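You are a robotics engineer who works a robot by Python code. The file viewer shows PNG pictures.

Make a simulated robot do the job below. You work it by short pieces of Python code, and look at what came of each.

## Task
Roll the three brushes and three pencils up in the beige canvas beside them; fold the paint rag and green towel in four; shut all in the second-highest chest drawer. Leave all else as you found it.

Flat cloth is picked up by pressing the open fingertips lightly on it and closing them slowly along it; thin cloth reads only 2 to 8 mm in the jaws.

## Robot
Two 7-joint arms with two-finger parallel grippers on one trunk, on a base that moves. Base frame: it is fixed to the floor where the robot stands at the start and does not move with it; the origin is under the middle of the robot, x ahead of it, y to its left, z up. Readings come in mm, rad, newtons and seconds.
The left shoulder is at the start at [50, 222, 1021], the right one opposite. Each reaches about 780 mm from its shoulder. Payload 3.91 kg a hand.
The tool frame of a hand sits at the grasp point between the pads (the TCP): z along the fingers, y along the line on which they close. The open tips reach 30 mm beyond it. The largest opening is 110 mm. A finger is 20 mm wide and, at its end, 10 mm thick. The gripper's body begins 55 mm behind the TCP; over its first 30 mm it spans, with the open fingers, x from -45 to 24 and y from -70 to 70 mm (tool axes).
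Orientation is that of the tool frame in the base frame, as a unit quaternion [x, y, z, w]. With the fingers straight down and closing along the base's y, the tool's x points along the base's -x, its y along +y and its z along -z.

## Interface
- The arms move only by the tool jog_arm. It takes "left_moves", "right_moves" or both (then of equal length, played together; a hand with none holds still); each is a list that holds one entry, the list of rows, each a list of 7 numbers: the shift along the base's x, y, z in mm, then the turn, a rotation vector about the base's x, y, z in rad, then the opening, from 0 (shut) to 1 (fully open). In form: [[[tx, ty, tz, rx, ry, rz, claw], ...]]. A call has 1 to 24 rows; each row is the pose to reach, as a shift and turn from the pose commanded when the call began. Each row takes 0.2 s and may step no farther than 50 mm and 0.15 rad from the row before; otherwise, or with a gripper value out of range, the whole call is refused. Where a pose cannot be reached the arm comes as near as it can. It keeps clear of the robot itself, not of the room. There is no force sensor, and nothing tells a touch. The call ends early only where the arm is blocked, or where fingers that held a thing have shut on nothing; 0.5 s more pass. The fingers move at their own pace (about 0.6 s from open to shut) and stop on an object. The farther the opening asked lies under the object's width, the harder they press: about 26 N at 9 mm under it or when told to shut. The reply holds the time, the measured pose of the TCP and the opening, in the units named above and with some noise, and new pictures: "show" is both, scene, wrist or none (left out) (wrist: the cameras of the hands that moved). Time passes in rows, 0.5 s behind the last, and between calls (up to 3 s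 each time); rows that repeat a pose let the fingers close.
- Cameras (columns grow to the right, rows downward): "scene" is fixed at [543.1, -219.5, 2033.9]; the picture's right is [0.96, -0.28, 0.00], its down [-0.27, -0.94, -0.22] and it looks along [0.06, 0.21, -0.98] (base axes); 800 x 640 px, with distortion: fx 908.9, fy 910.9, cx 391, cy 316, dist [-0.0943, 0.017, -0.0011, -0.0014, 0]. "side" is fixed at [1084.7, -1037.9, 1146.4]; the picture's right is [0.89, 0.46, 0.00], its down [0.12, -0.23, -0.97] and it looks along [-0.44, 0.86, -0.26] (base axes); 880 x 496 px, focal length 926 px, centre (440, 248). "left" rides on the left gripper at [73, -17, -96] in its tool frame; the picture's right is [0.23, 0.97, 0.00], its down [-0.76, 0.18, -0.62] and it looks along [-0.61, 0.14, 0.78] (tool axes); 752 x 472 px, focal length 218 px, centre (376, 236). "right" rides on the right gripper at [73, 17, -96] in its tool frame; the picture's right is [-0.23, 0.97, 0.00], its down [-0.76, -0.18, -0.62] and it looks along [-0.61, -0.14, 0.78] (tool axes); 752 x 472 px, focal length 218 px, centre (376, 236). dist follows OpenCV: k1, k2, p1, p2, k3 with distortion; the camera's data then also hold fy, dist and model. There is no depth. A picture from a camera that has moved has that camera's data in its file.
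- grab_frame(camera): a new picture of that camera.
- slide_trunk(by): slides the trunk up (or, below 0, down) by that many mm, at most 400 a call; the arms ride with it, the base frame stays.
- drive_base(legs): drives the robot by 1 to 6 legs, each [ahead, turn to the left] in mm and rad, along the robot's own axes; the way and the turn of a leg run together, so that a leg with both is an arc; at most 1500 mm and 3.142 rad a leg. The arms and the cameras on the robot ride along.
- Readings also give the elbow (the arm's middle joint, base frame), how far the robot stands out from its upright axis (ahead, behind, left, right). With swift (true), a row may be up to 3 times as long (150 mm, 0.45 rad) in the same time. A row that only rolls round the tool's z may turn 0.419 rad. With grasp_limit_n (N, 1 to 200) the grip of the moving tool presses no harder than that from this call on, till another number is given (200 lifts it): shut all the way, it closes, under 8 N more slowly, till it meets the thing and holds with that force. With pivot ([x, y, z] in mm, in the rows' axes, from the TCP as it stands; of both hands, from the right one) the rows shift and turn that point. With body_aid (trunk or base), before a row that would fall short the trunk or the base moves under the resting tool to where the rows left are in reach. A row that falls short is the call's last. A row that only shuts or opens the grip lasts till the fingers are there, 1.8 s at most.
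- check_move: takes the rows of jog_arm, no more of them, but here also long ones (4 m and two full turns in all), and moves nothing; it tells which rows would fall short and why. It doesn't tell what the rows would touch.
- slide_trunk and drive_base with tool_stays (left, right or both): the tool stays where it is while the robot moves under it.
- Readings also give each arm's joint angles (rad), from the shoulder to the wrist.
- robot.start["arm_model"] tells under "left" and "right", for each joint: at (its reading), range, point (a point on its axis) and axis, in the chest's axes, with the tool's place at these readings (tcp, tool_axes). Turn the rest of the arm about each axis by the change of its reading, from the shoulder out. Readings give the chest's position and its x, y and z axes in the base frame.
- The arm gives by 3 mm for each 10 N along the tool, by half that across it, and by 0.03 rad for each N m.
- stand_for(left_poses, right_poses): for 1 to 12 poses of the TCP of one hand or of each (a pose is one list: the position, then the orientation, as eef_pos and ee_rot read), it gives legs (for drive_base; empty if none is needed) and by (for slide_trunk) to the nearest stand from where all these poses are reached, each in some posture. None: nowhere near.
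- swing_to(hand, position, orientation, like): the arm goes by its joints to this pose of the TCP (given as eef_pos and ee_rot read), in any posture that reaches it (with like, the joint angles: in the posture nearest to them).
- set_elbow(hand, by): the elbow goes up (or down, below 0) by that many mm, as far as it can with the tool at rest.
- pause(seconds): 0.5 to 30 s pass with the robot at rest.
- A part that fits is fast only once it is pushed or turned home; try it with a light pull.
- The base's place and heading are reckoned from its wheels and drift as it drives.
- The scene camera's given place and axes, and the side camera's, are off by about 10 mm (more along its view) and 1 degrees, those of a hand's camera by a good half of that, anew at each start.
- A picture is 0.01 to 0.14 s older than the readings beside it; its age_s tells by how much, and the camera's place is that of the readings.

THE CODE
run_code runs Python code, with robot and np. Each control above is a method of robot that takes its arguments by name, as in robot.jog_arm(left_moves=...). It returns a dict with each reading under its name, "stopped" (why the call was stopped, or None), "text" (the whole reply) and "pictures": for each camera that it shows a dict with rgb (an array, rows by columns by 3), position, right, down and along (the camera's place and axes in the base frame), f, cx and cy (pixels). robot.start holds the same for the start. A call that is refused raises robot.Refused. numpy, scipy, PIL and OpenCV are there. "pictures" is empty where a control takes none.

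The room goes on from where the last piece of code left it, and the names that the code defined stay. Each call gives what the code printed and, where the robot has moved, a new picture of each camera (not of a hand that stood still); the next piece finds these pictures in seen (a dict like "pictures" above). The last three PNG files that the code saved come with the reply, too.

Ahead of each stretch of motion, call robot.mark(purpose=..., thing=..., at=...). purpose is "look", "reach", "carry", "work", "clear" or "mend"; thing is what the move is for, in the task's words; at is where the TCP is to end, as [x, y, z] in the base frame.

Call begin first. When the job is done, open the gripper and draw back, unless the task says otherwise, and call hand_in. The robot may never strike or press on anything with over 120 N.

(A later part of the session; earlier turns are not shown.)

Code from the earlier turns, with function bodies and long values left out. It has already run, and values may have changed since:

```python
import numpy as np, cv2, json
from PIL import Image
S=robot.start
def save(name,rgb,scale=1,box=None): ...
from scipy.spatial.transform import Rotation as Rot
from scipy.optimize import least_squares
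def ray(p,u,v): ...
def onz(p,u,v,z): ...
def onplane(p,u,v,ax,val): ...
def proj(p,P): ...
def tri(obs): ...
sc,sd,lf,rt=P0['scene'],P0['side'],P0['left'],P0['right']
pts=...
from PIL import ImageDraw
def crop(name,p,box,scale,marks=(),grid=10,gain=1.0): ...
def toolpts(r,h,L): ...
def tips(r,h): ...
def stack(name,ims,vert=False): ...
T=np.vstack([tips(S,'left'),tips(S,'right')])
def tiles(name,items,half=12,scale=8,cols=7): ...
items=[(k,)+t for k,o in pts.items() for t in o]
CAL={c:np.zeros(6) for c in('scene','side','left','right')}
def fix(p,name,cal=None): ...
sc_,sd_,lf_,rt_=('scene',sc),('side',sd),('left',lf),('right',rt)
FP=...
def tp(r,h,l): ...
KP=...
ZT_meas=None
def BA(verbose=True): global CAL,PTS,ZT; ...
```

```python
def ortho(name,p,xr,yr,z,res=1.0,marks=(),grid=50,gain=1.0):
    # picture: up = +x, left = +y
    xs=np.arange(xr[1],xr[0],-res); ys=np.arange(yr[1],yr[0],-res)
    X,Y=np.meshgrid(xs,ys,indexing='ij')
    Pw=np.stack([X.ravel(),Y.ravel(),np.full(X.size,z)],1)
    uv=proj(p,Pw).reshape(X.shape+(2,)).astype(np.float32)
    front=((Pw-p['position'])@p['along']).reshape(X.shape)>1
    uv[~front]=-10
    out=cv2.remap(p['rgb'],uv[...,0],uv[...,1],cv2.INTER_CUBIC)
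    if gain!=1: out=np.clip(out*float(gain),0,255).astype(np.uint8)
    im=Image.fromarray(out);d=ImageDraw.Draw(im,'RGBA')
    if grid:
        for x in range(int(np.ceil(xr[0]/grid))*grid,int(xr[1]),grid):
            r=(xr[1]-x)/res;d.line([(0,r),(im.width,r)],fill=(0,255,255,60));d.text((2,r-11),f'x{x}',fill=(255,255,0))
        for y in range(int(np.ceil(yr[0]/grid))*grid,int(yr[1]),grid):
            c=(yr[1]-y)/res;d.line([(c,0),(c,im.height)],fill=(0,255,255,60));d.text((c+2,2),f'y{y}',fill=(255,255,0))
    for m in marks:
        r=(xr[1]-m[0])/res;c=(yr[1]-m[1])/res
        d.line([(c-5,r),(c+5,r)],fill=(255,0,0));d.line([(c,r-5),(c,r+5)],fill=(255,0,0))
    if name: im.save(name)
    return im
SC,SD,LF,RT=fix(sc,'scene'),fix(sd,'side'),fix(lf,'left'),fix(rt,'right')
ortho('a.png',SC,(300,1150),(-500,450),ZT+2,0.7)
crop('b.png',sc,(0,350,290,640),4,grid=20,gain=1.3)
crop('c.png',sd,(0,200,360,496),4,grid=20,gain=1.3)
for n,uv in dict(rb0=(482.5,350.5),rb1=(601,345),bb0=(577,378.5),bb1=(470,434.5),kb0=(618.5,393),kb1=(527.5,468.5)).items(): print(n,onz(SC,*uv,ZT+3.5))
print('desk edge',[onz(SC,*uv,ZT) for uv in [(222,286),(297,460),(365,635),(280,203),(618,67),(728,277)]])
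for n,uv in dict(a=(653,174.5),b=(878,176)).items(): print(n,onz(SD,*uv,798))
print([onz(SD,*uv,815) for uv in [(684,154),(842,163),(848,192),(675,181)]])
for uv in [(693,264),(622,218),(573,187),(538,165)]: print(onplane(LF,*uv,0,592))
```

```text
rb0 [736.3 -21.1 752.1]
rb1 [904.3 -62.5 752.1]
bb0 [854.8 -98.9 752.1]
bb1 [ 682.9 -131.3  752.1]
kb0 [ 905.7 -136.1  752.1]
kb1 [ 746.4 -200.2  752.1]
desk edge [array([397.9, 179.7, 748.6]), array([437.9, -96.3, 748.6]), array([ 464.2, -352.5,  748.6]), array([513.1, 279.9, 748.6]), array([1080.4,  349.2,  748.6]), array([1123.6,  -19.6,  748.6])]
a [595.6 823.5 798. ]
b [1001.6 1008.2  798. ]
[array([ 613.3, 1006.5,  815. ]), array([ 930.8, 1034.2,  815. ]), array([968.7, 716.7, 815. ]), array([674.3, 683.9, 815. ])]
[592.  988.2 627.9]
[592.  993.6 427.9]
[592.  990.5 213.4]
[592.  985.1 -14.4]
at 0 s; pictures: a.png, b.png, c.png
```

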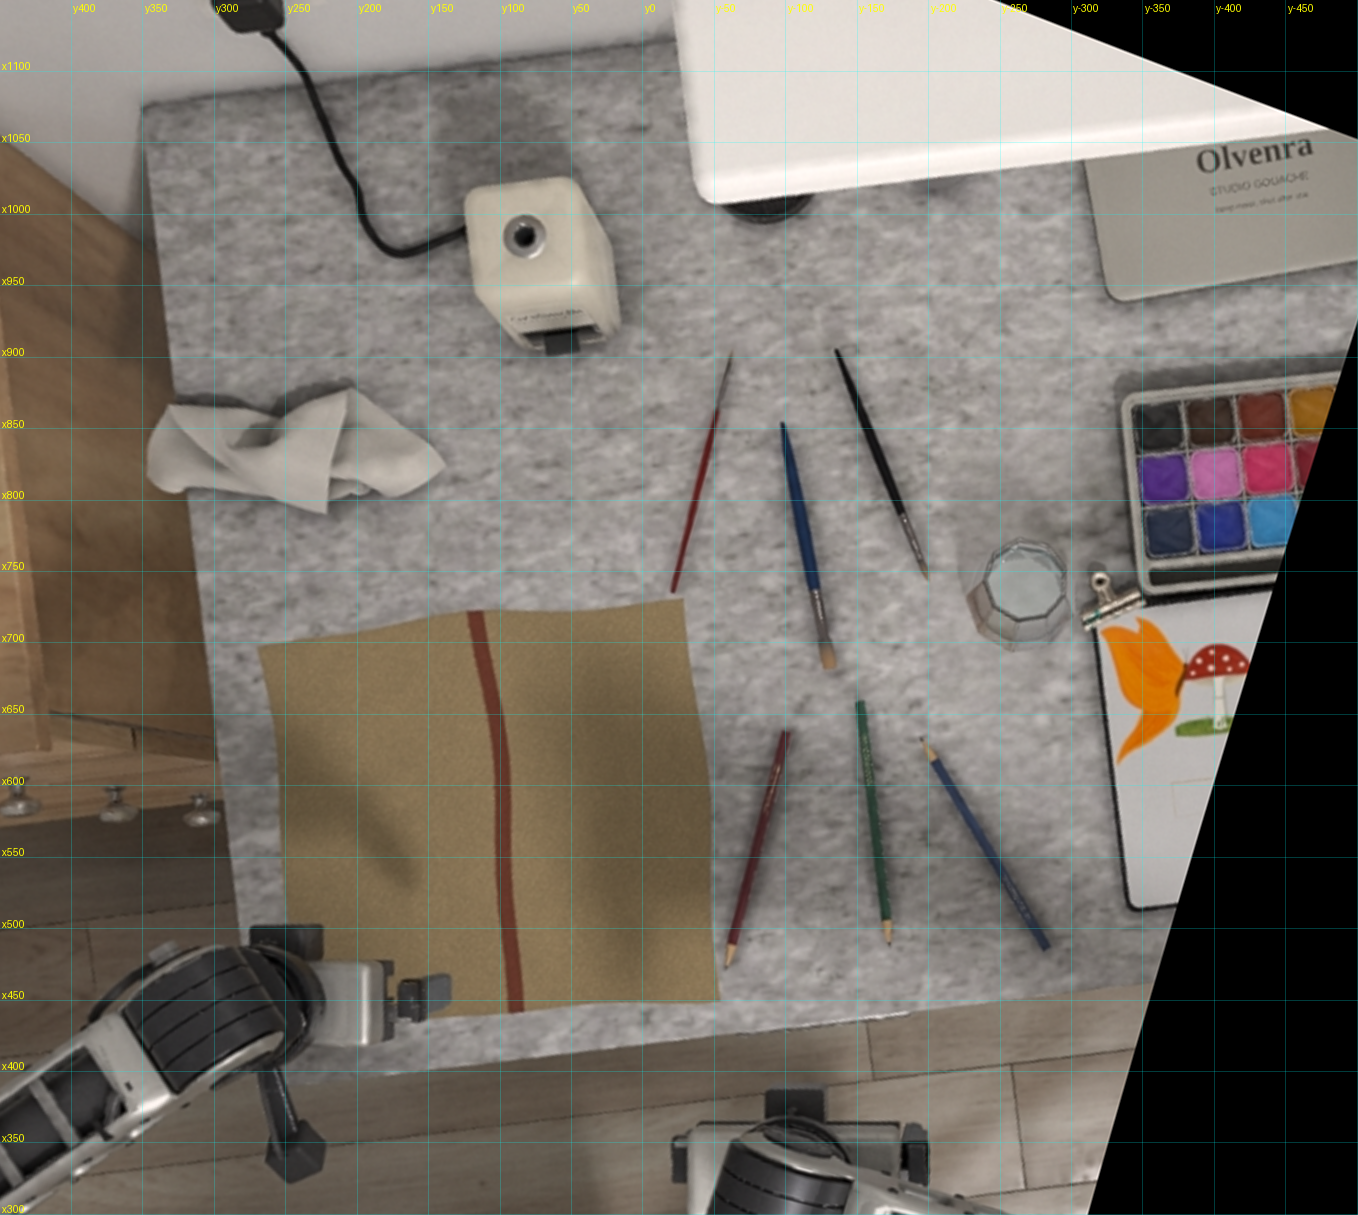

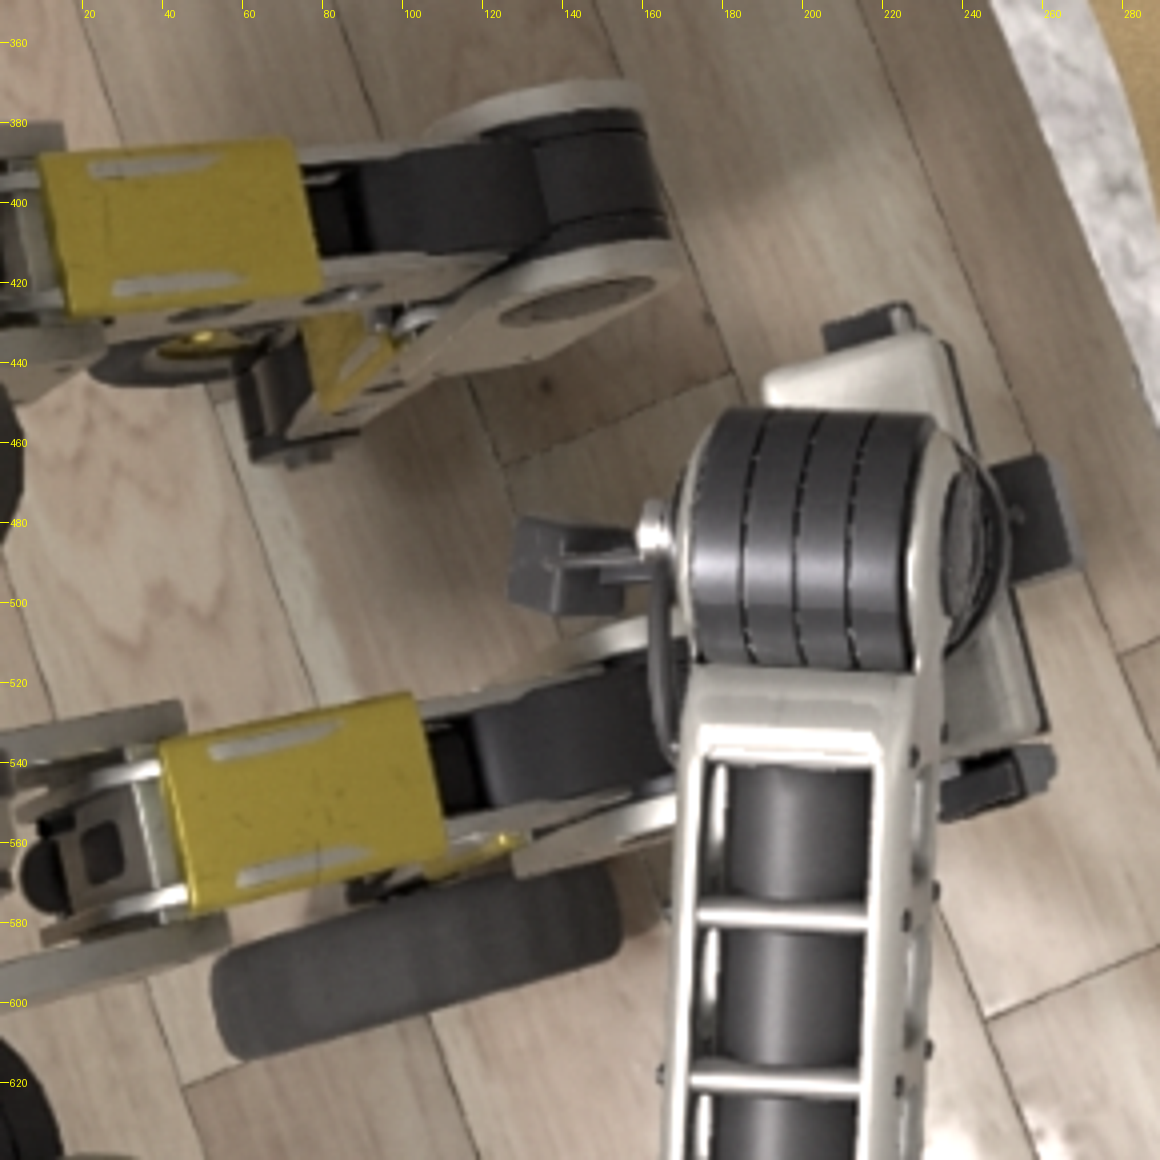

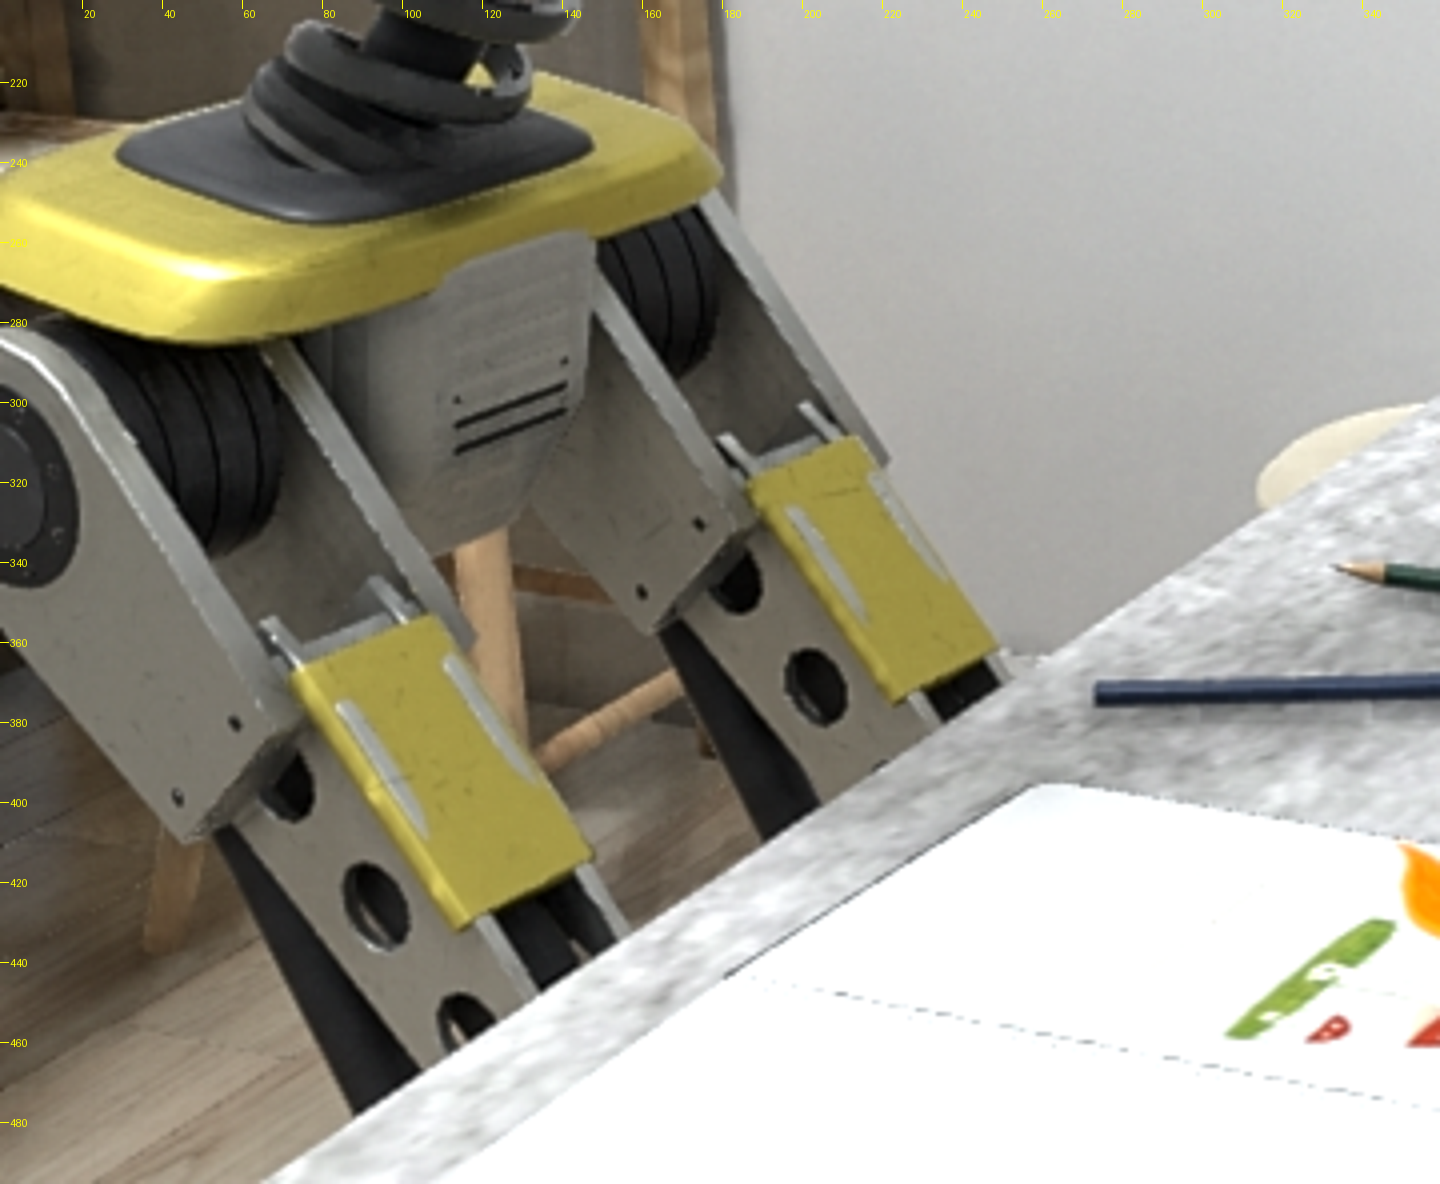

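```python
print('thigh',tri([(SC,38,536),(SD,108,353)]),tri([(SC,102,523),(SD,148,414)]),tri([(SC,111,561),(SD,114,431)]))
print('knee',[onplane(SC,166,409,1,y) for y in(70,80,90)])
print('wheel',[onz(SC,155,580,z) for z in(80,100,130)],[onz(SC,55,602,z) for z in(80,100,130)])
print('hip plate',[onplane(SD,180,243,1,y) for y in(120,150)],onplane(SD,110,268,1,-50),'chest',onplane(SD,180,88,1,0),onplane(SD,176,175,1,0))
print('leg foot',onz(RT,468,81,0),'handle',tri([(LF,40,8),(RT,352,166)]),tri([(LF,176,24),(RT,425,141)]))
crop('a.png',rt,(330,20,752,240),3.5,grid=20,gain=1.2)
crop('b.png',lf,(440,0,752,420),3,grid=20,gain=1.1)
AM=S['arm_model']
def fk(h,q):
    m=AM[h];R=np.eye(3);t=np.zeros(3);P=[];A=[]
    for i in range(7):
        a=np.array(m['axis'][i]);a=a/np.linalg.norm(a);p=np.array(m['point'][i])
        P.append(R@p+t);A.append(R@a)
        Ri=Rot.from_rotvec(a*(q[i]-m['at'][i])).as_matrix()
        t=R@(p-Ri@p)+t;R=R@Ri
    return R@np.array(m['tcp'])+t, R@np.array(m['tool_axes']).T, np.array(P),np.array(A)
def ik(h,pos,R,q0,chest=(0,0,1021),yaw=0,it=60,margin=0.03):
    Rc=Rot.from_rotvec([0,0,yaw]).as_matrix()
    p=Rc.T@(np.array(pos,float)-np.array(chest,float));Rt=Rc.T@(R.as_matrix() if isinstance(R,Rot) else R)
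    q=np.array(q0,float);rg=np.array(AM[h]['range']);lo,hi=rg[:,0]+margin,rg[:,1]-margin
    for k in range(it):
        x,Rx,P,A=fk(h,q);e=np.r_[(p-x)/300,Rot.from_matrix(Rt@Rx.T).as_rotvec()]
        if np.linalg.norm(e)<1e-3: break
        J=np.vstack([np.cross(A,x-P).T/300,A.T])
        dq=J.T@np.linalg.solve(J@J.T+1e-3*np.eye(6),e)
        sat=((q<=lo)&(dq<0))|((q>=hi)&(dq>0))
        if sat.any():
            J[:,sat]=0;dq=J.T@np.linalg.solve(J@J.T+1e-3*np.eye(6),e)
        n=np.abs(dq).max()
        q=np.clip(q+dq*min(1,0.3/max(n,1e-9)),lo,hi)
    return q,np.linalg.norm(e[:3])*300,np.linalg.norm(e[3:]),Rc@P[3]+chest
RD=Rot.from_quat([0,1,0,0]); TH=0.118
def Rz(a): return Rot.from_rotvec([0,0,a])
r=robot.stand_for(right_poses=[[820,-42,780,*(Rz(-0.24)*RD).as_quat()],[826,-168,780,*(Rz(0.38)*RD).as_quat()]])
print(r['text'])
```

```text
thigh (array([ 10.5, -86.2, 622.5]), [1.0, 1.0]) (array([ 85.7, -87.4, 537.8]), [0.1, 0.1]) (array([  84.8, -151.7,  537.4]), [1.3, 1.3])
knee [array([226.5,  70. , 512. ]), array([215.3,  80. , 458. ]), array([204.1,  90. , 404.1])]
wheel [array([  27.7, -195. ,   80. ]), array([  33. , -195.2,  100. ]), array([  40.9, -195.5,  130. ])] [array([-189.6, -182.1,   80. ]), array([-182.1, -182.4,  100. ]), array([-170.8, -182.9,  130. ])]
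hip plate [array([-23. , 120. , 744.3]), array([-52. , 150. , 733.9])] [ -6.  -50.  746.1] chest [ 116.7   -0.  1020.1] [ 95.9   0.  891. ]
leg foot [443.4 246.3   0. ] handle (array([ 437.9, -184.2,  682.7]), [1.0, 1.0]) (array([421.5, -54.2, 685.8]), [2.2, 2.2])
legs: [[0.0, -0.464], [167.7, 0.0], [0.0, 1.511]]
by: 0.0
at 0 s; pictures: scene, side, a.png, b.png
```

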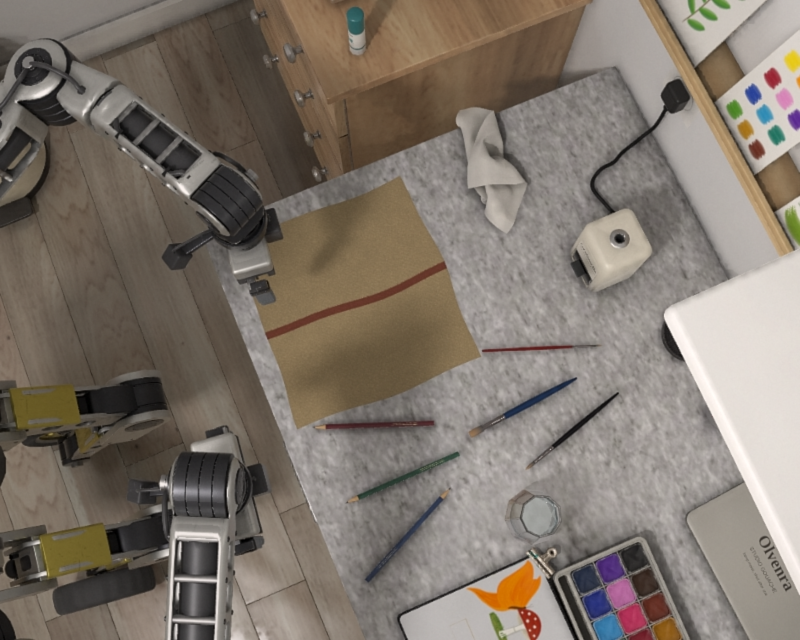

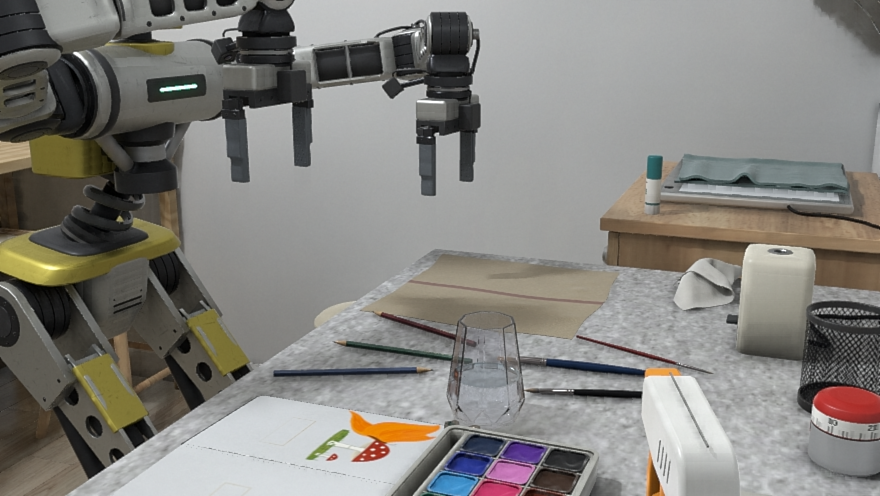

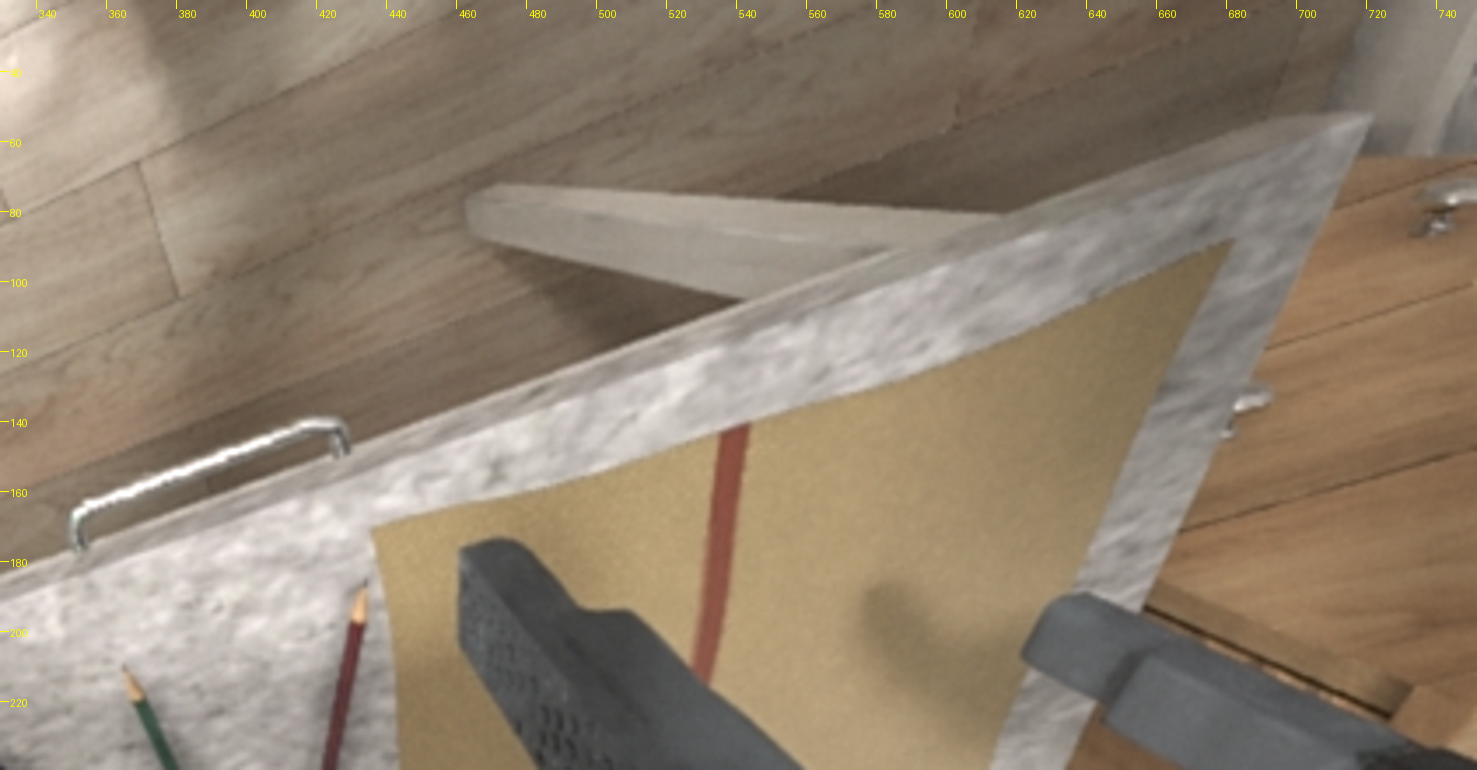

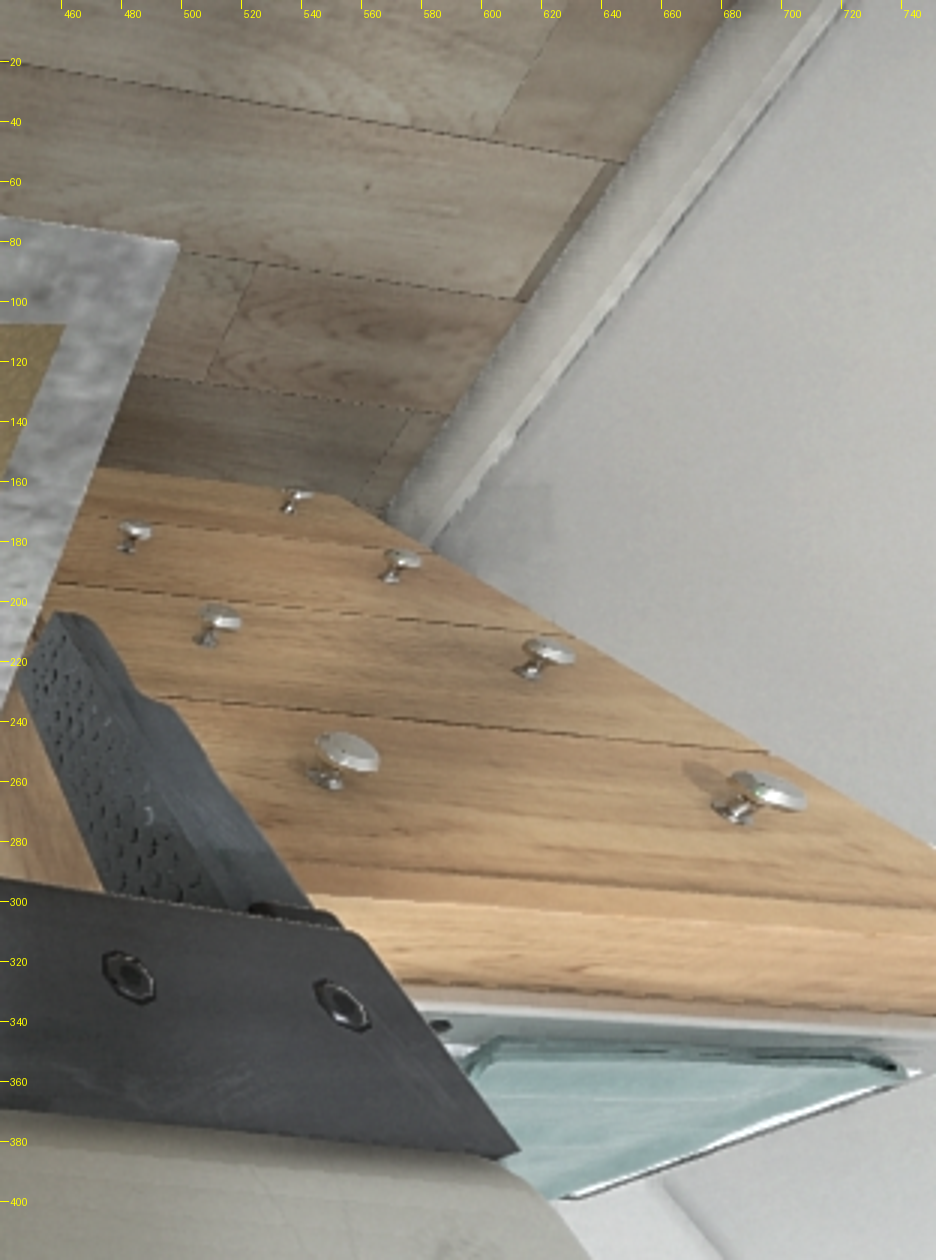

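```python
RDk=Rz(TH)
def W(p): return RDk.apply(np.array(p,float))       # desk frame -> base frame
def Dk(p): return RDk.inv().apply(np.array(p,float))
def ori(yaw,lean=0.,side=0.):
    # desk-frame yaw of the tool (deg); lean>0: fingers point ahead (+x'); side>0: fingers point to the left (+y')
    return RDk*Rot.from_rotvec([np.radians(side),0,0])*Rot.from_rotvec([0,-np.radians(lean),0])*Rz(np.radians(yaw))*RD
def simpath(h,q,poses,chest,yaw,n=12):
    prev=None
    for lab,p,R in poses:
        if prev is None:
            x,Rx,_,_=fk(h,q);prev=(Rz(yaw).apply(x)+chest,Rz(yaw)*Rot.from_matrix(Rx))
        dv=(R*prev[1].inv()).as_rotvec();worst=0
        for k in range(1,n+1):
            q,ep,er,el=ik(h,prev[0]+(p-prev[0])*k/n,Rot.from_rotvec(dv*k/n)*prev[1],q,chest,yaw);worst=max(worst,ep,er*300)
        print(h,lab,np.round(q,2).tolist(),'err',round(worst,1),'elbow',el)
        prev=(p,R)
    return q
for n in('cNR','cFR','cFL','cNL','sN','sF','dc','chc','glue','k2'): print(n,Dk(PTS[n]))
ch=np.array([219.5,13,1021]);zt=779
pl=W([640,38,790])
simpath('right',S['right_joint angles'],[('red p',np.array([555,-79,zt]),ori(-21)),('pl',pl,ori(-90)),('green',np.array([573,-162,zt]),ori(-180)),('pl',pl,ori(-270)),('blue p',np.array([560,-238,zt]),ori(-156)),('pl',pl,ori(-270)),
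 ('blue b',np.array([768,-115,zt]),ori(-176)),('pl',pl,ori(-270)),('black b',np.array([826,-168,zt]),ori(-165)),('pl',pl,ori(-270)),('red b',np.array([820,-42,zt]),ori(-201)),('pl',pl,ori(-270)),
 ('edge',W([705,-40,zt]),ori(-270)),('roll0',W([640,-30,zt]),ori(-270,-25)),('roll1',W([600,-30,zt]),ori(-270,55)),('roll0',W([520,-30,zt]),ori(-270,-25)),('roll1',W([490,-30,zt]),ori(-270,55))],ch,TH)
simpath('left',S['left_joint angles'],[('standby',W([640,270,880]),ori(-90)),('edge',W([705,115,zt]),ori(-90)),('roll0',W([640,105,zt]),ori(-90,-25)),('roll1',W([600,105,zt]),ori(-90,55)),('roll0',W([520,105,zt]),ori(-90,-25)),('roll1',W([490,105,zt]),ori(-90,55))],ch,TH)
```

```text
cNR [ 440.7 -106.2  749.7]
cFR [ 723.4 -114.   749.8]
cFL [725.9 186.  750.1]
cNL [440.7 193.3 750.1]
sN [449.1  36.6 750. ]
sF [732.   31.6 750.1]
dc [415.8 221.5 748.5]
chc [666.3 324.8 797.9]
glue [740.2 383.4 895. ]
k2 [652.9 476.8 526.7]
right red p [1.66, 0.74, -1.86, 2.24, -1.67, 1.35, -1.28] err 0.0 elbow [ 547.8 -360.  1035. ]
right pl [1.6, 0.07, -1.74, 1.47, -1.53, 1.41, -0.19] err 0.0 elbow [ 591.8 -169.3 1025.9]
right green [1.67, 1.06, -1.88, 2.26, -1.68, 1.36, 1.21] err 0.0 elbow [ 486.4 -430.6 1030.4]
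right pl [1.59, 0.08, -1.72, 1.47, -1.54, 1.42, 2.96] err 0.0 elbow [ 591.9 -169.8 1022.6]
right blue p [1.7, 1.36, -1.92, 2.31, -1.71, 1.39, 0.54] err 0.0 elbow [ 408.7 -477.7 1024.4]
right pl [1.59, 0.08, -1.73, 1.47, -1.53, 1.42, 2.96] err 0.0 elbow [ 591.9 -169.7 1023.7]
right blue b [1.57, 0.59, -1.75, 1.34, -1.53, 1.4, 0.68] err 0.0 elbow [ 569.5 -319.2 1017.3]
right pl [1.59, 0.08, -1.73, 1.47, -1.53, 1.42, 2.96] err 0.0 elbow [ 591.9 -169.6 1023.8]
right black b [1.54, 0.54, -1.72, 0.99, -1.5, 1.42, 0.19] err 0.0 elbow [ 575.1 -304.8 1010.7]
right pl [1.59, 0.08, -1.73, 1.47, -1.53, 1.41, 2.96] err 0.0 elbow [ 591.9 -169.6 1024.3]
right red b [1.53, 0.23, -1.71, 0.84, -1.5, 1.43, 0.97] err 0.0 elbow [ 592.9 -216.5 1006.8]
right pl [1.59, 0.08, -1.73, 1.47, -1.53, 1.41, 2.96] err 0.0 elbow [ 591.9 -169.5 1024.6]
right edge [1.57, 0.24, -1.75, 1.36, -1.53, 1.4, 2.69] err 0.1 elbow [ 593.1 -218.5 1018.2]
right roll0 [1.49, 0.18, -1.69, 1.24, -1.22, 1.64, 2.62] err 0.2 elbow [ 592.5 -201.   994.9]
right roll1 [1.02, 0.37, -1.39, 2.2, -2.83, 1.84, 2.97] err 58.1 elbow [ 548.6 -260.9  874.9]
right roll0 [0.97, 0.26, -1.14, 1.75, -1.65, 1.98, 2.97] err 38.7 elbow [ 546.8 -231.1  863.2]
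right roll1 [0.91, 0.4, -1.37, 2.47, -2.83, 1.98, 2.97] err 88.8 elbow [ 529.7 -271.2  850. ]
left standby [1.62, 1.08, -1.47, 1.88, 1.64, -1.7, -0.77] err 0.2 elbow [ 370.3  509.1 1031. ]
left edge [1.46, 0.54, -1.58, 1.54, 1.47, -1.5, -0.57] err 0.0 elbow [488.4 406.3 990.3]
left roll0 [1.41, 0.48, -1.55, 1.43, 1.79, -1.74, -0.59] err 0.1 elbow [496.8 389.8 976.4]
left roll1 [1.31, 0.67, -1.95, 2.42, 0.1, -1.68, 0.31] err 0.0 elbow [455.3 437.1 951.3]
left roll0 [1.37, 0.67, -1.58, 1.98, 1.8, -1.62, -0.25] err 0.0 elbow [462.1 436.  972.3]
left roll1 [1.63, -0.13, -2.5, 2.48, 0.55, -1.98, 1.31] err 44.2 elbow [ 540.8  222.7 1021.2]
at 0 s; pictures: none, as the robot has not moved
```

```python
CMD={}
LAST=S
HIST=[]
def sync(r,hands=('left','right')):
    for h in hands:
        CMD[h]=dict(p=np.array(r[h+'_eef_pos'],float),R=Rot.from_quat(r[h+'_ee_rot']),c=CMD.get(h,{}).get('c',1.0))
sync(S)
def rep(r,hands=('left','right')):
    for h in hands:
        p=np.array(r[h+'_eef_pos']);R=Rot.from_quat(r[h+'_ee_rot'])
        print(h,'desk',Dk(p),'err',p-CMD[h]['p'],'rot err',round(float((R*CMD[h]['R'].inv()).magnitude()),3),'gap',r[h+'_finger_gap'],'q',np.round(r[h+'_joint angles'],2).tolist())
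    print('t',r['clock'],'stopped',r['stopped'],'chest',r['chest position'])
def mark(purpose,thing,at): robot.mark(purpose=purpose,thing=thing,at=[float(round(v,1)) for v in at])
mark('reach','brushes and pencils',[614,-87,969])
r=robot.drive_base(legs=[[220,0.118]]);LAST=r
print(r['text']);sync(r)
```

```text
clock: 6.2
left_eef_pos: [656.9, 230.6, 905.6]
left_ee_rot: [-0.058, 0.998, 0.0, 0.0]
left_finger_gap: 110.2
left_joint angles: [1.696, 0.675, -1.499, 1.651, 1.682, -1.712, 0.988]
left_elbow: [459.0, 436.0, 1053.0]
right_eef_pos: [607.1, -75.9, 969.4]
right_ee_rot: [-0.057, 0.998, -0.001, 0.0]
right_finger_gap: 110.2
right_joint angles: [1.969, 0.689, -1.574, 1.913, -1.196, 1.702, -1.894]
right_elbow: [530.0, -350.0, 1115.0]
trunk travel left (down, up): [-263.0, 220.0]
robot x, y, heading: [215.9, 10.6, 0.115]
stands out: [510.0, 290.0, 460.0, 450.0]
chest position: [212.9, 12.3, 1020.8]
chest axes: [[0.9934, 0.1145, 0.0], [-0.1145, 0.9934, 0.0], [0.0, 0.0, 1.0]]
stopped in leg 1: the robot was blocked (the scanner: something stands in the base's way); the commanded pose is now the measured one
at 6 s; pictures: scene, right, left, side
```

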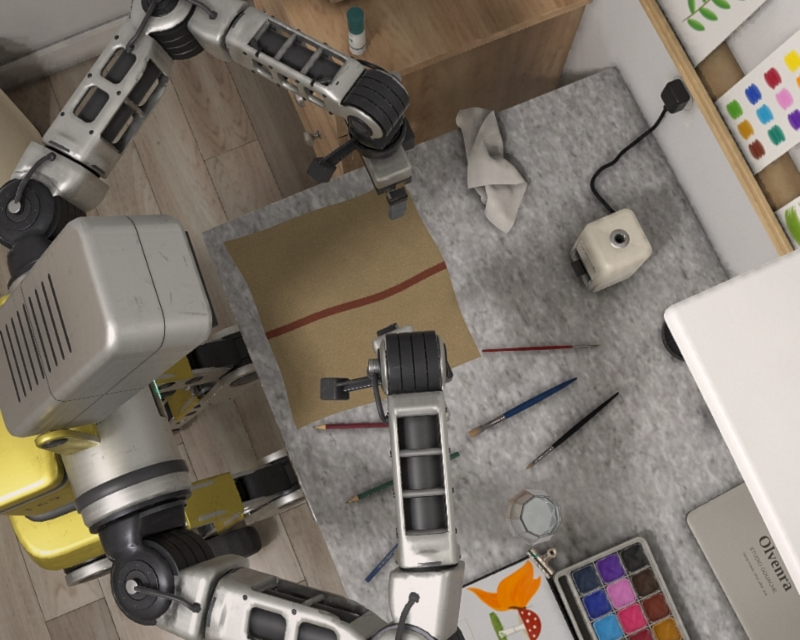

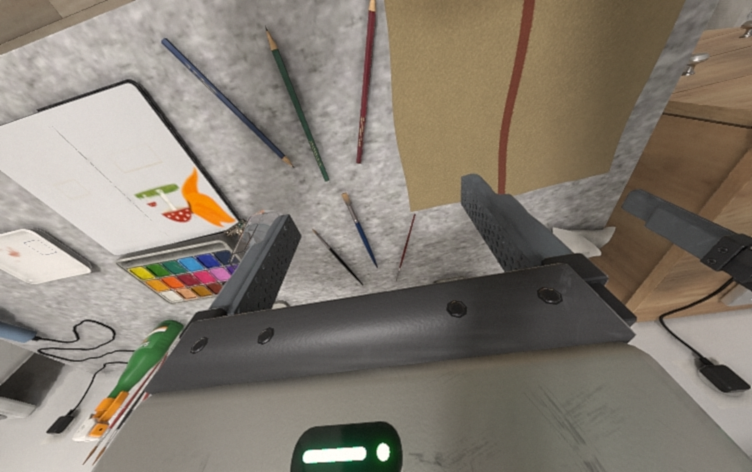

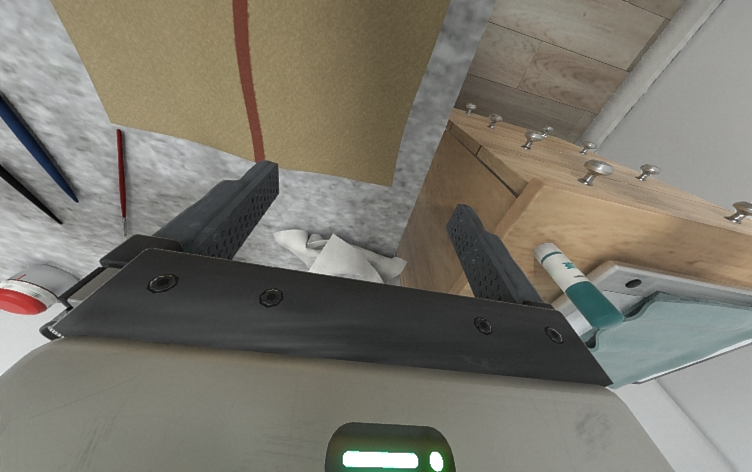

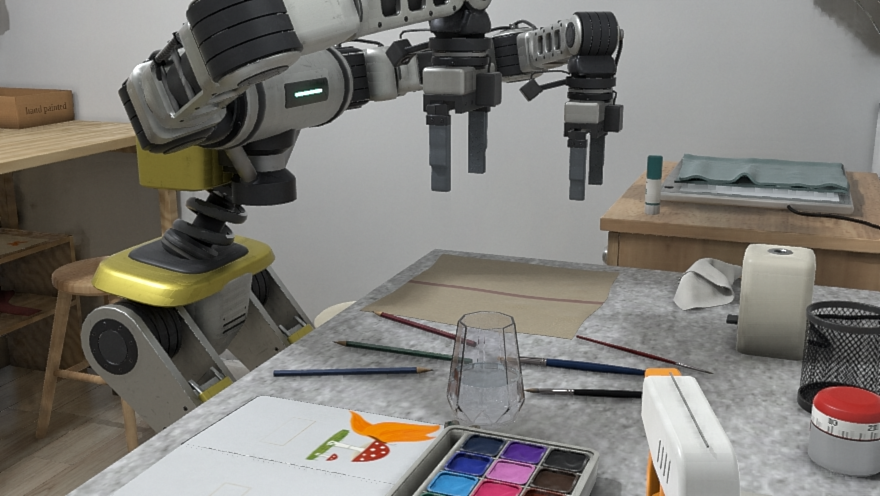

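```python
P1={k:seen[k] for k in seen}; R1=LAST
PTS.update(rb0=np.array([736.3,-21.1,751]),rb1=np.array([904.3,-62.5,751]),bb0=np.array([854.8,-98.9,752.1]),bb1=np.array([682.9,-131.3,752.1]),kb0=np.array([905.7,-136.1,752.1]),kb1=np.array([746.4,-200.2,752.1]))
items=[]
for cn in('left','right'):
    p=fix(P1[cn],cn)
    for n,X in PTS.items():
        u,v=proj(p,X)
        if 3<u<749 and 3<v<300: items.append((cn[0]+' '+n,p,u,v))
print([(i[0],round(i[2],1),round(i[3],1)) for i in items])
tiles('a.png',items)
T=np.vstack([tips(R1,'left'),tips(R1,'right')])
crop('b.png',P1['side'],(410,140,620,215),7,proj(fix(P1['side'],'side'),T))
crop('c.png',P1['left'],(520,220,752,400),6,grid=20)
```

```text
[('l cFR', np.float64(110.0), np.float64(121.5)), ('l cFL', np.float64(391.2), np.float64(186.5)), ('l sF', np.float64(259.8), np.float64(162.4)), ('l chc', np.float64(546.5), np.float64(184.1)), ('l k1', np.float64(599.7), np.float64(165.3)), ('l k2', np.float64(534.0), np.float64(135.2)), ('l k3', np.float64(495.9), np.float64(117.0)), ('l rb0', np.float64(118.5), np.float64(128.8)), ('l rb1', np.float64(125.1), np.float64(236.3)), ('l bb0', np.float64(77.7), np.float64(200.9)), ('l kb0', np.float64(61.4), np.float64(223.2)), ('r cFR', np.float64(410.3), np.float64(211.1)), ('r cFL', np.float64(608.6), np.float64(171.7)), ('r sF', np.float64(500.6), np.float64(197.1)), ('r re', np.float64(358.3), np.float64(161.5)), ('r gt', np.float64(264.3), np.float64(24.0)), ('r ge', np.float64(326.7), np.float64(179.4)), ('r bt', np.float64(293.9), np.float64(166.5)), ('r be', np.float64(162.7), np.float64(38.4)), ('r k2', np.float64(692.4), np.float64(57.5)), ('r k3', np.float64(612.8), np.float64(59.4)), ('r rb0', np.float64(414.5), np.float64(213.3)), ('r rb1', np.float64(395.8), np.float64(280.8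)), ('r bb0', np.float64(376.6), np.float64(266.8)), ('r bb1', np.float64(343.6), np.float64(192.2)), ('r kb0', np.float64(362.4), np.float64(284.5)), ('r kb1', np.float64(312.4), np.float64(229.3))]
at 6 s; pictures: a.png, b.png, c.png
```

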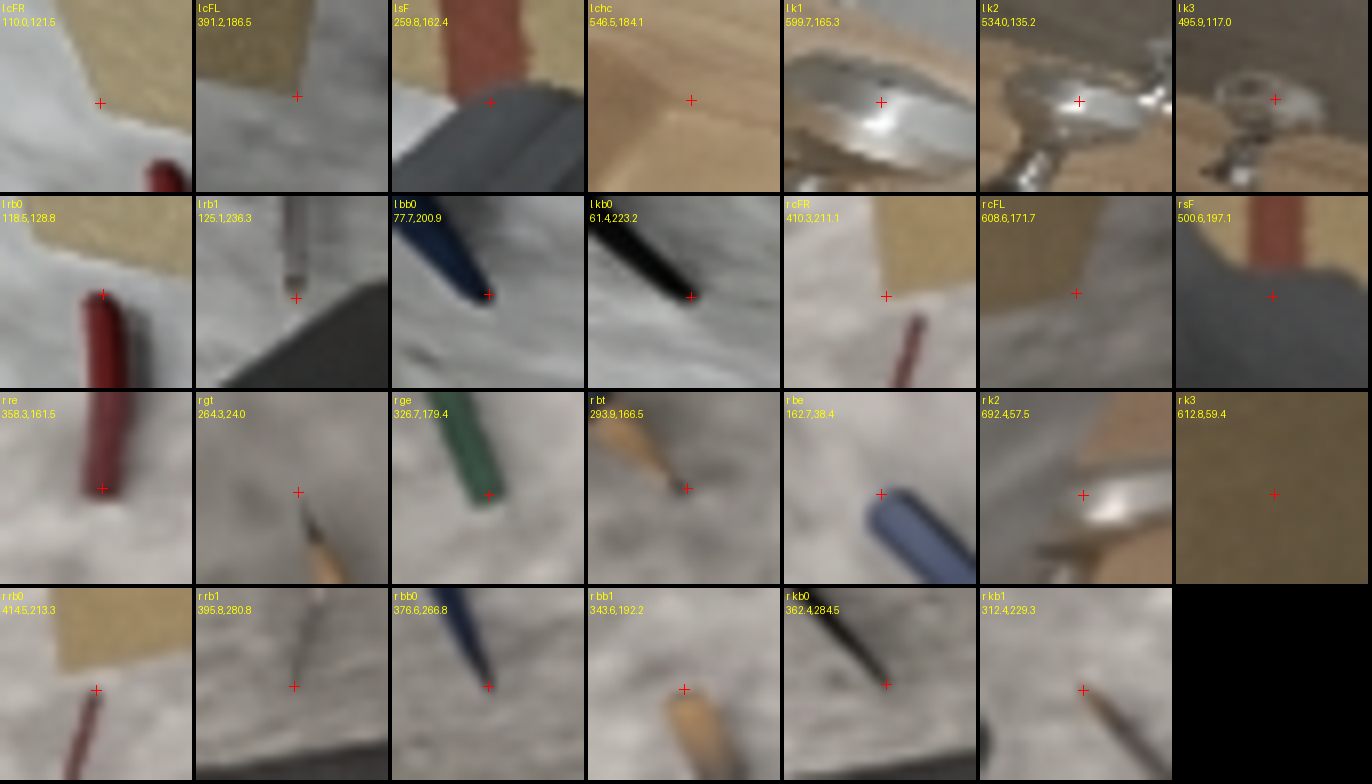

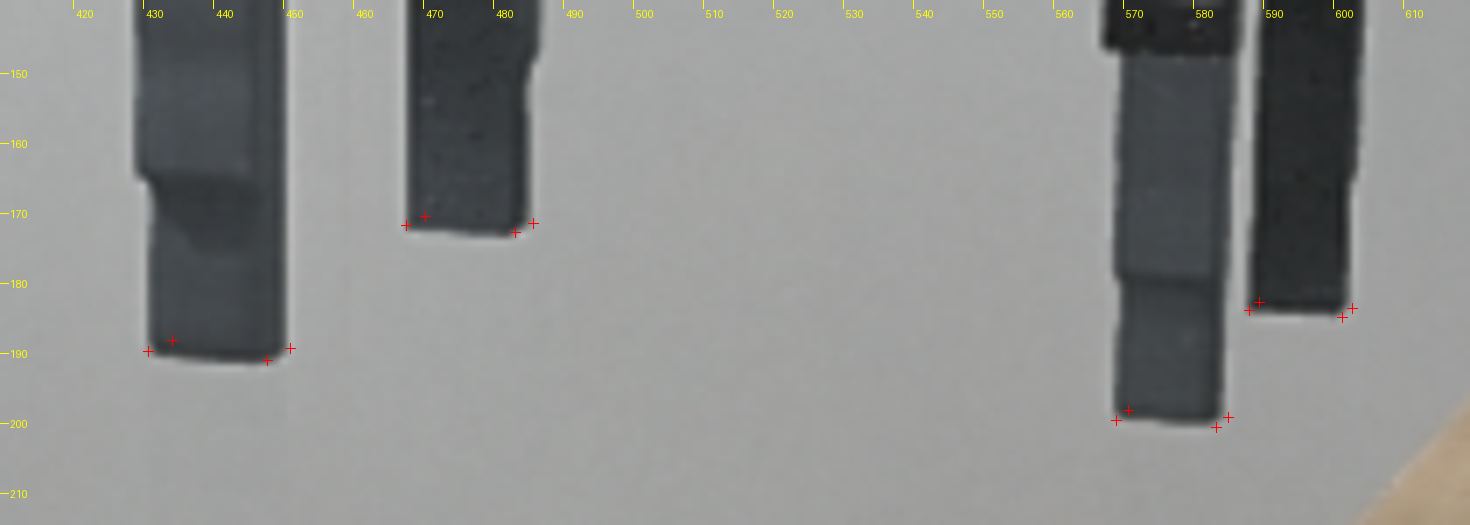

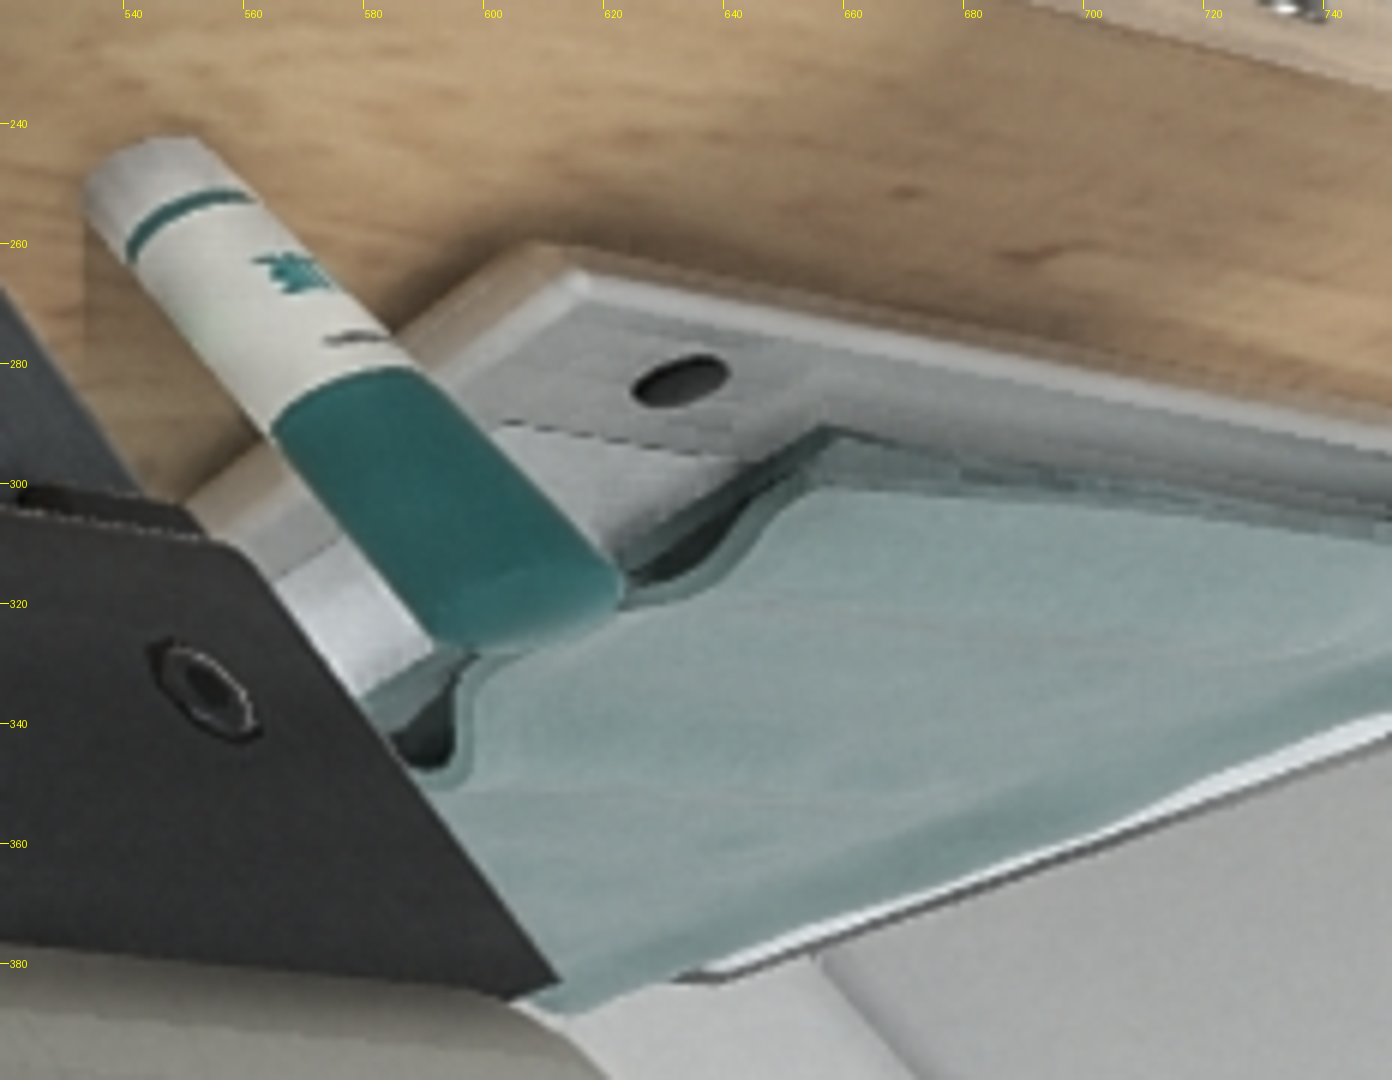

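```python
l1,r1,s1=('left',P1['left']),('right',P1['right']),('side',P1['side'])
FP['cFR'][1].extend([(l1,110.2,122.3),(r1,410.3,211.6)])
FP['cFL'][1].extend([(l1,391.2,186.3),(r1,608.6,171.7)])
FP['re'][1].append((r1,358.3,162));FP['gt'][1].append((r1,264.3,25));FP['ge'][1].append((r1,326.3,179.8));FP['bt'][1].append((r1,293.9,167));FP['be'][1].append((r1,163.2,39.8))
FP['chc'][1].append((l1,542.5,185.5));FP['k1'][1].append((l1,599.5,167));FP['k2'][1].append((l1,533,135.5));FP['k3'][1].append((l1,495,117.3))
FP['rb0']=(2,[(sc_,482.3,350.3),(l1,118.2,129.3),(r1,414.5,213.6)])
FP['bb0']=(2,[(sc_,576.5,378.5),(l1,77.5,201.5),(r1,376.7,267)])
FP['kb0']=(2,[(sc_,618.3,393),(l1,62,223.5),(r1,362.4,284.5)])
KP+=[(s1,tp(R1,'right',[0,-60,30]),440.4,190.3),(s1,tp(R1,'right',[0,60,30]),476.3,172.4),(s1,tp(R1,'left',[0,-60,30]),576.4,199.3),(s1,tp(R1,'left',[0,60,30]),595.1,183.9)]
BA()
SC,SD=fix(sc,'scene'),fix(sd,'side')
crop('a.png',P1['right'],(0,280,220,472),5,grid=20)
crop('b.png',sc,(460,330,630,480),8,grid=10)
```

```text
cost 29.372202843638956 ZT 748.4820659120248
scene [ 0.3 -7.  -8.8] [-0.1, -0.09, 0.18]
side [ 4.1  1.9 16. ] [-0.05, -0.44, 0.11]
left [4.4 4.1 7.1] [-0.4, 0.23, -0.29]
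right [-0.2 -1.5  2.3] [0.44, 0.73, 0.66]
cNR [450.  -53.6 749.5] [[-0.1, -0.3], [0.8, -0.1], [-0.4, -0.2], [0.1, 0.0]]
cFR [732.6 -28.2 749.6] [[0.3, -0.3], [-0.2, -0.3], [-0.1, 0.0], [-0.0, -0.0]]
cFL [699.6 270.4 749.9] [[-0.3, -0.1], [-0.4, 0.1], [-0.1, 0.4], [-0.1, 0.1]]
cNL [415.1 244.3 749.9] [[0.7, -0.4], [-0.1, -0.2], [-0.1, -0.2]]
sN [441.8  89.4 749.9] [[-0.2, 0.2], [-0.7, 0.2], [0.1, 0.3], [0.2, 0.3]]
sF [724.1 117.3 750.1] [[0.5, -0.4], [-0.6, 0.2]]
dc [387.  269.3 748.4] [[-1.3, -0.1], [-0.0, 0.7], [0.0, -0.2]]
rt [470.9 -57.6 752. ] [[-1.2, -0.2], [-0.1, 0.5], [-0.3, 0.7], [0.1, -0.1]]
re [ 638.5 -101.   752. ] [[-0.0, -0.1], [-0.0, -0.1], [0.1, 0.3], [-0.1, -0.0]]
gt [ 487.8 -172.9  752.3] [[-0.8, 0.4], [-0.1, 0.2], [-0.1, 0.6], [-0.0, -0.3], [0.2, -0.0]]
ge [ 659.2 -152.6  752. ] [[0.2, -0.1], [-0.3, -0.2], [0.1, -0.0], [0.3, -0.0]]
bt [ 634.4 -194.1  752. ] [[0.1, -0.3], [-0.0, 0.2], [-0.3, -0.3], [0.4, 0.5], [0.1, -0.0]]
be [ 486.3 -282.8  752.3] [[0.1, -0.2], [0.3, 0.4], [-0.3, -0.0], [-0.1, -0.2]]
chc [625.7 399.6 798. ] [[0.9, 0.9], [0.5, 0.2], [0.8, -0.1]]
glue [691.2 468.1 895.3] [[0.1, -0.1], [-0.1, 0.0]]
k1 [592.9 549.9 693.3] [[-0.6, 0.1], [0.1, 0.3], [1.4, -0.3], [-0.3, -0.8]]
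k2 [593.7 552.1 524.6] [[0.0, 0.1], [-0.2, -0.1], [0.2, 0.2]]
k3 [593.2 548.1 351. ] [[-0.1, -0.0], [-0.4, -0.1], [0.3, 0.1]]
rb0 [736.8 -21.5 750.7] [[-0.0, 0.2], [0.2, -0.0], [-0.1, 0.0]]
bb0 [855.6 -99.8 751. ] [[0.4, 0.1], [0.4, -0.6], [-0.3, -0.1]]
kb0 [ 906.8 -137.   750.7] [[0.2, -0.0], [0.1, -0.3], [-0.1, -0.0]]
kp0 left  [0.9, -0.7]
kp1 left  [1.0, -0.0]
kp2 left  [0.6, -1.4]
kp3 left  [-1.3, 0.5]
kp4 right  [0.3, -1.0]
kp5 right  [1.3, 0.7]
kp6 right  [-1.3, -0.0]
kp7 right  [-0.9, 0.9]
kp8 side  [0.6, -0.5]
kp9 side  [0.3, -0.2]
kp10 side  [-0.2, 0.2]
kp11 side  [-0.5, 0.3]
kp12 scene  [0.3, 0.4]
kp13 side  [0.3, -0.5]
kp14 side  [0.0, -0.6]
kp15 side  [0.0, 0.2]
kp16 side  [-0.4, -0.0]
at 6 s; pictures: a.png, b.png
```

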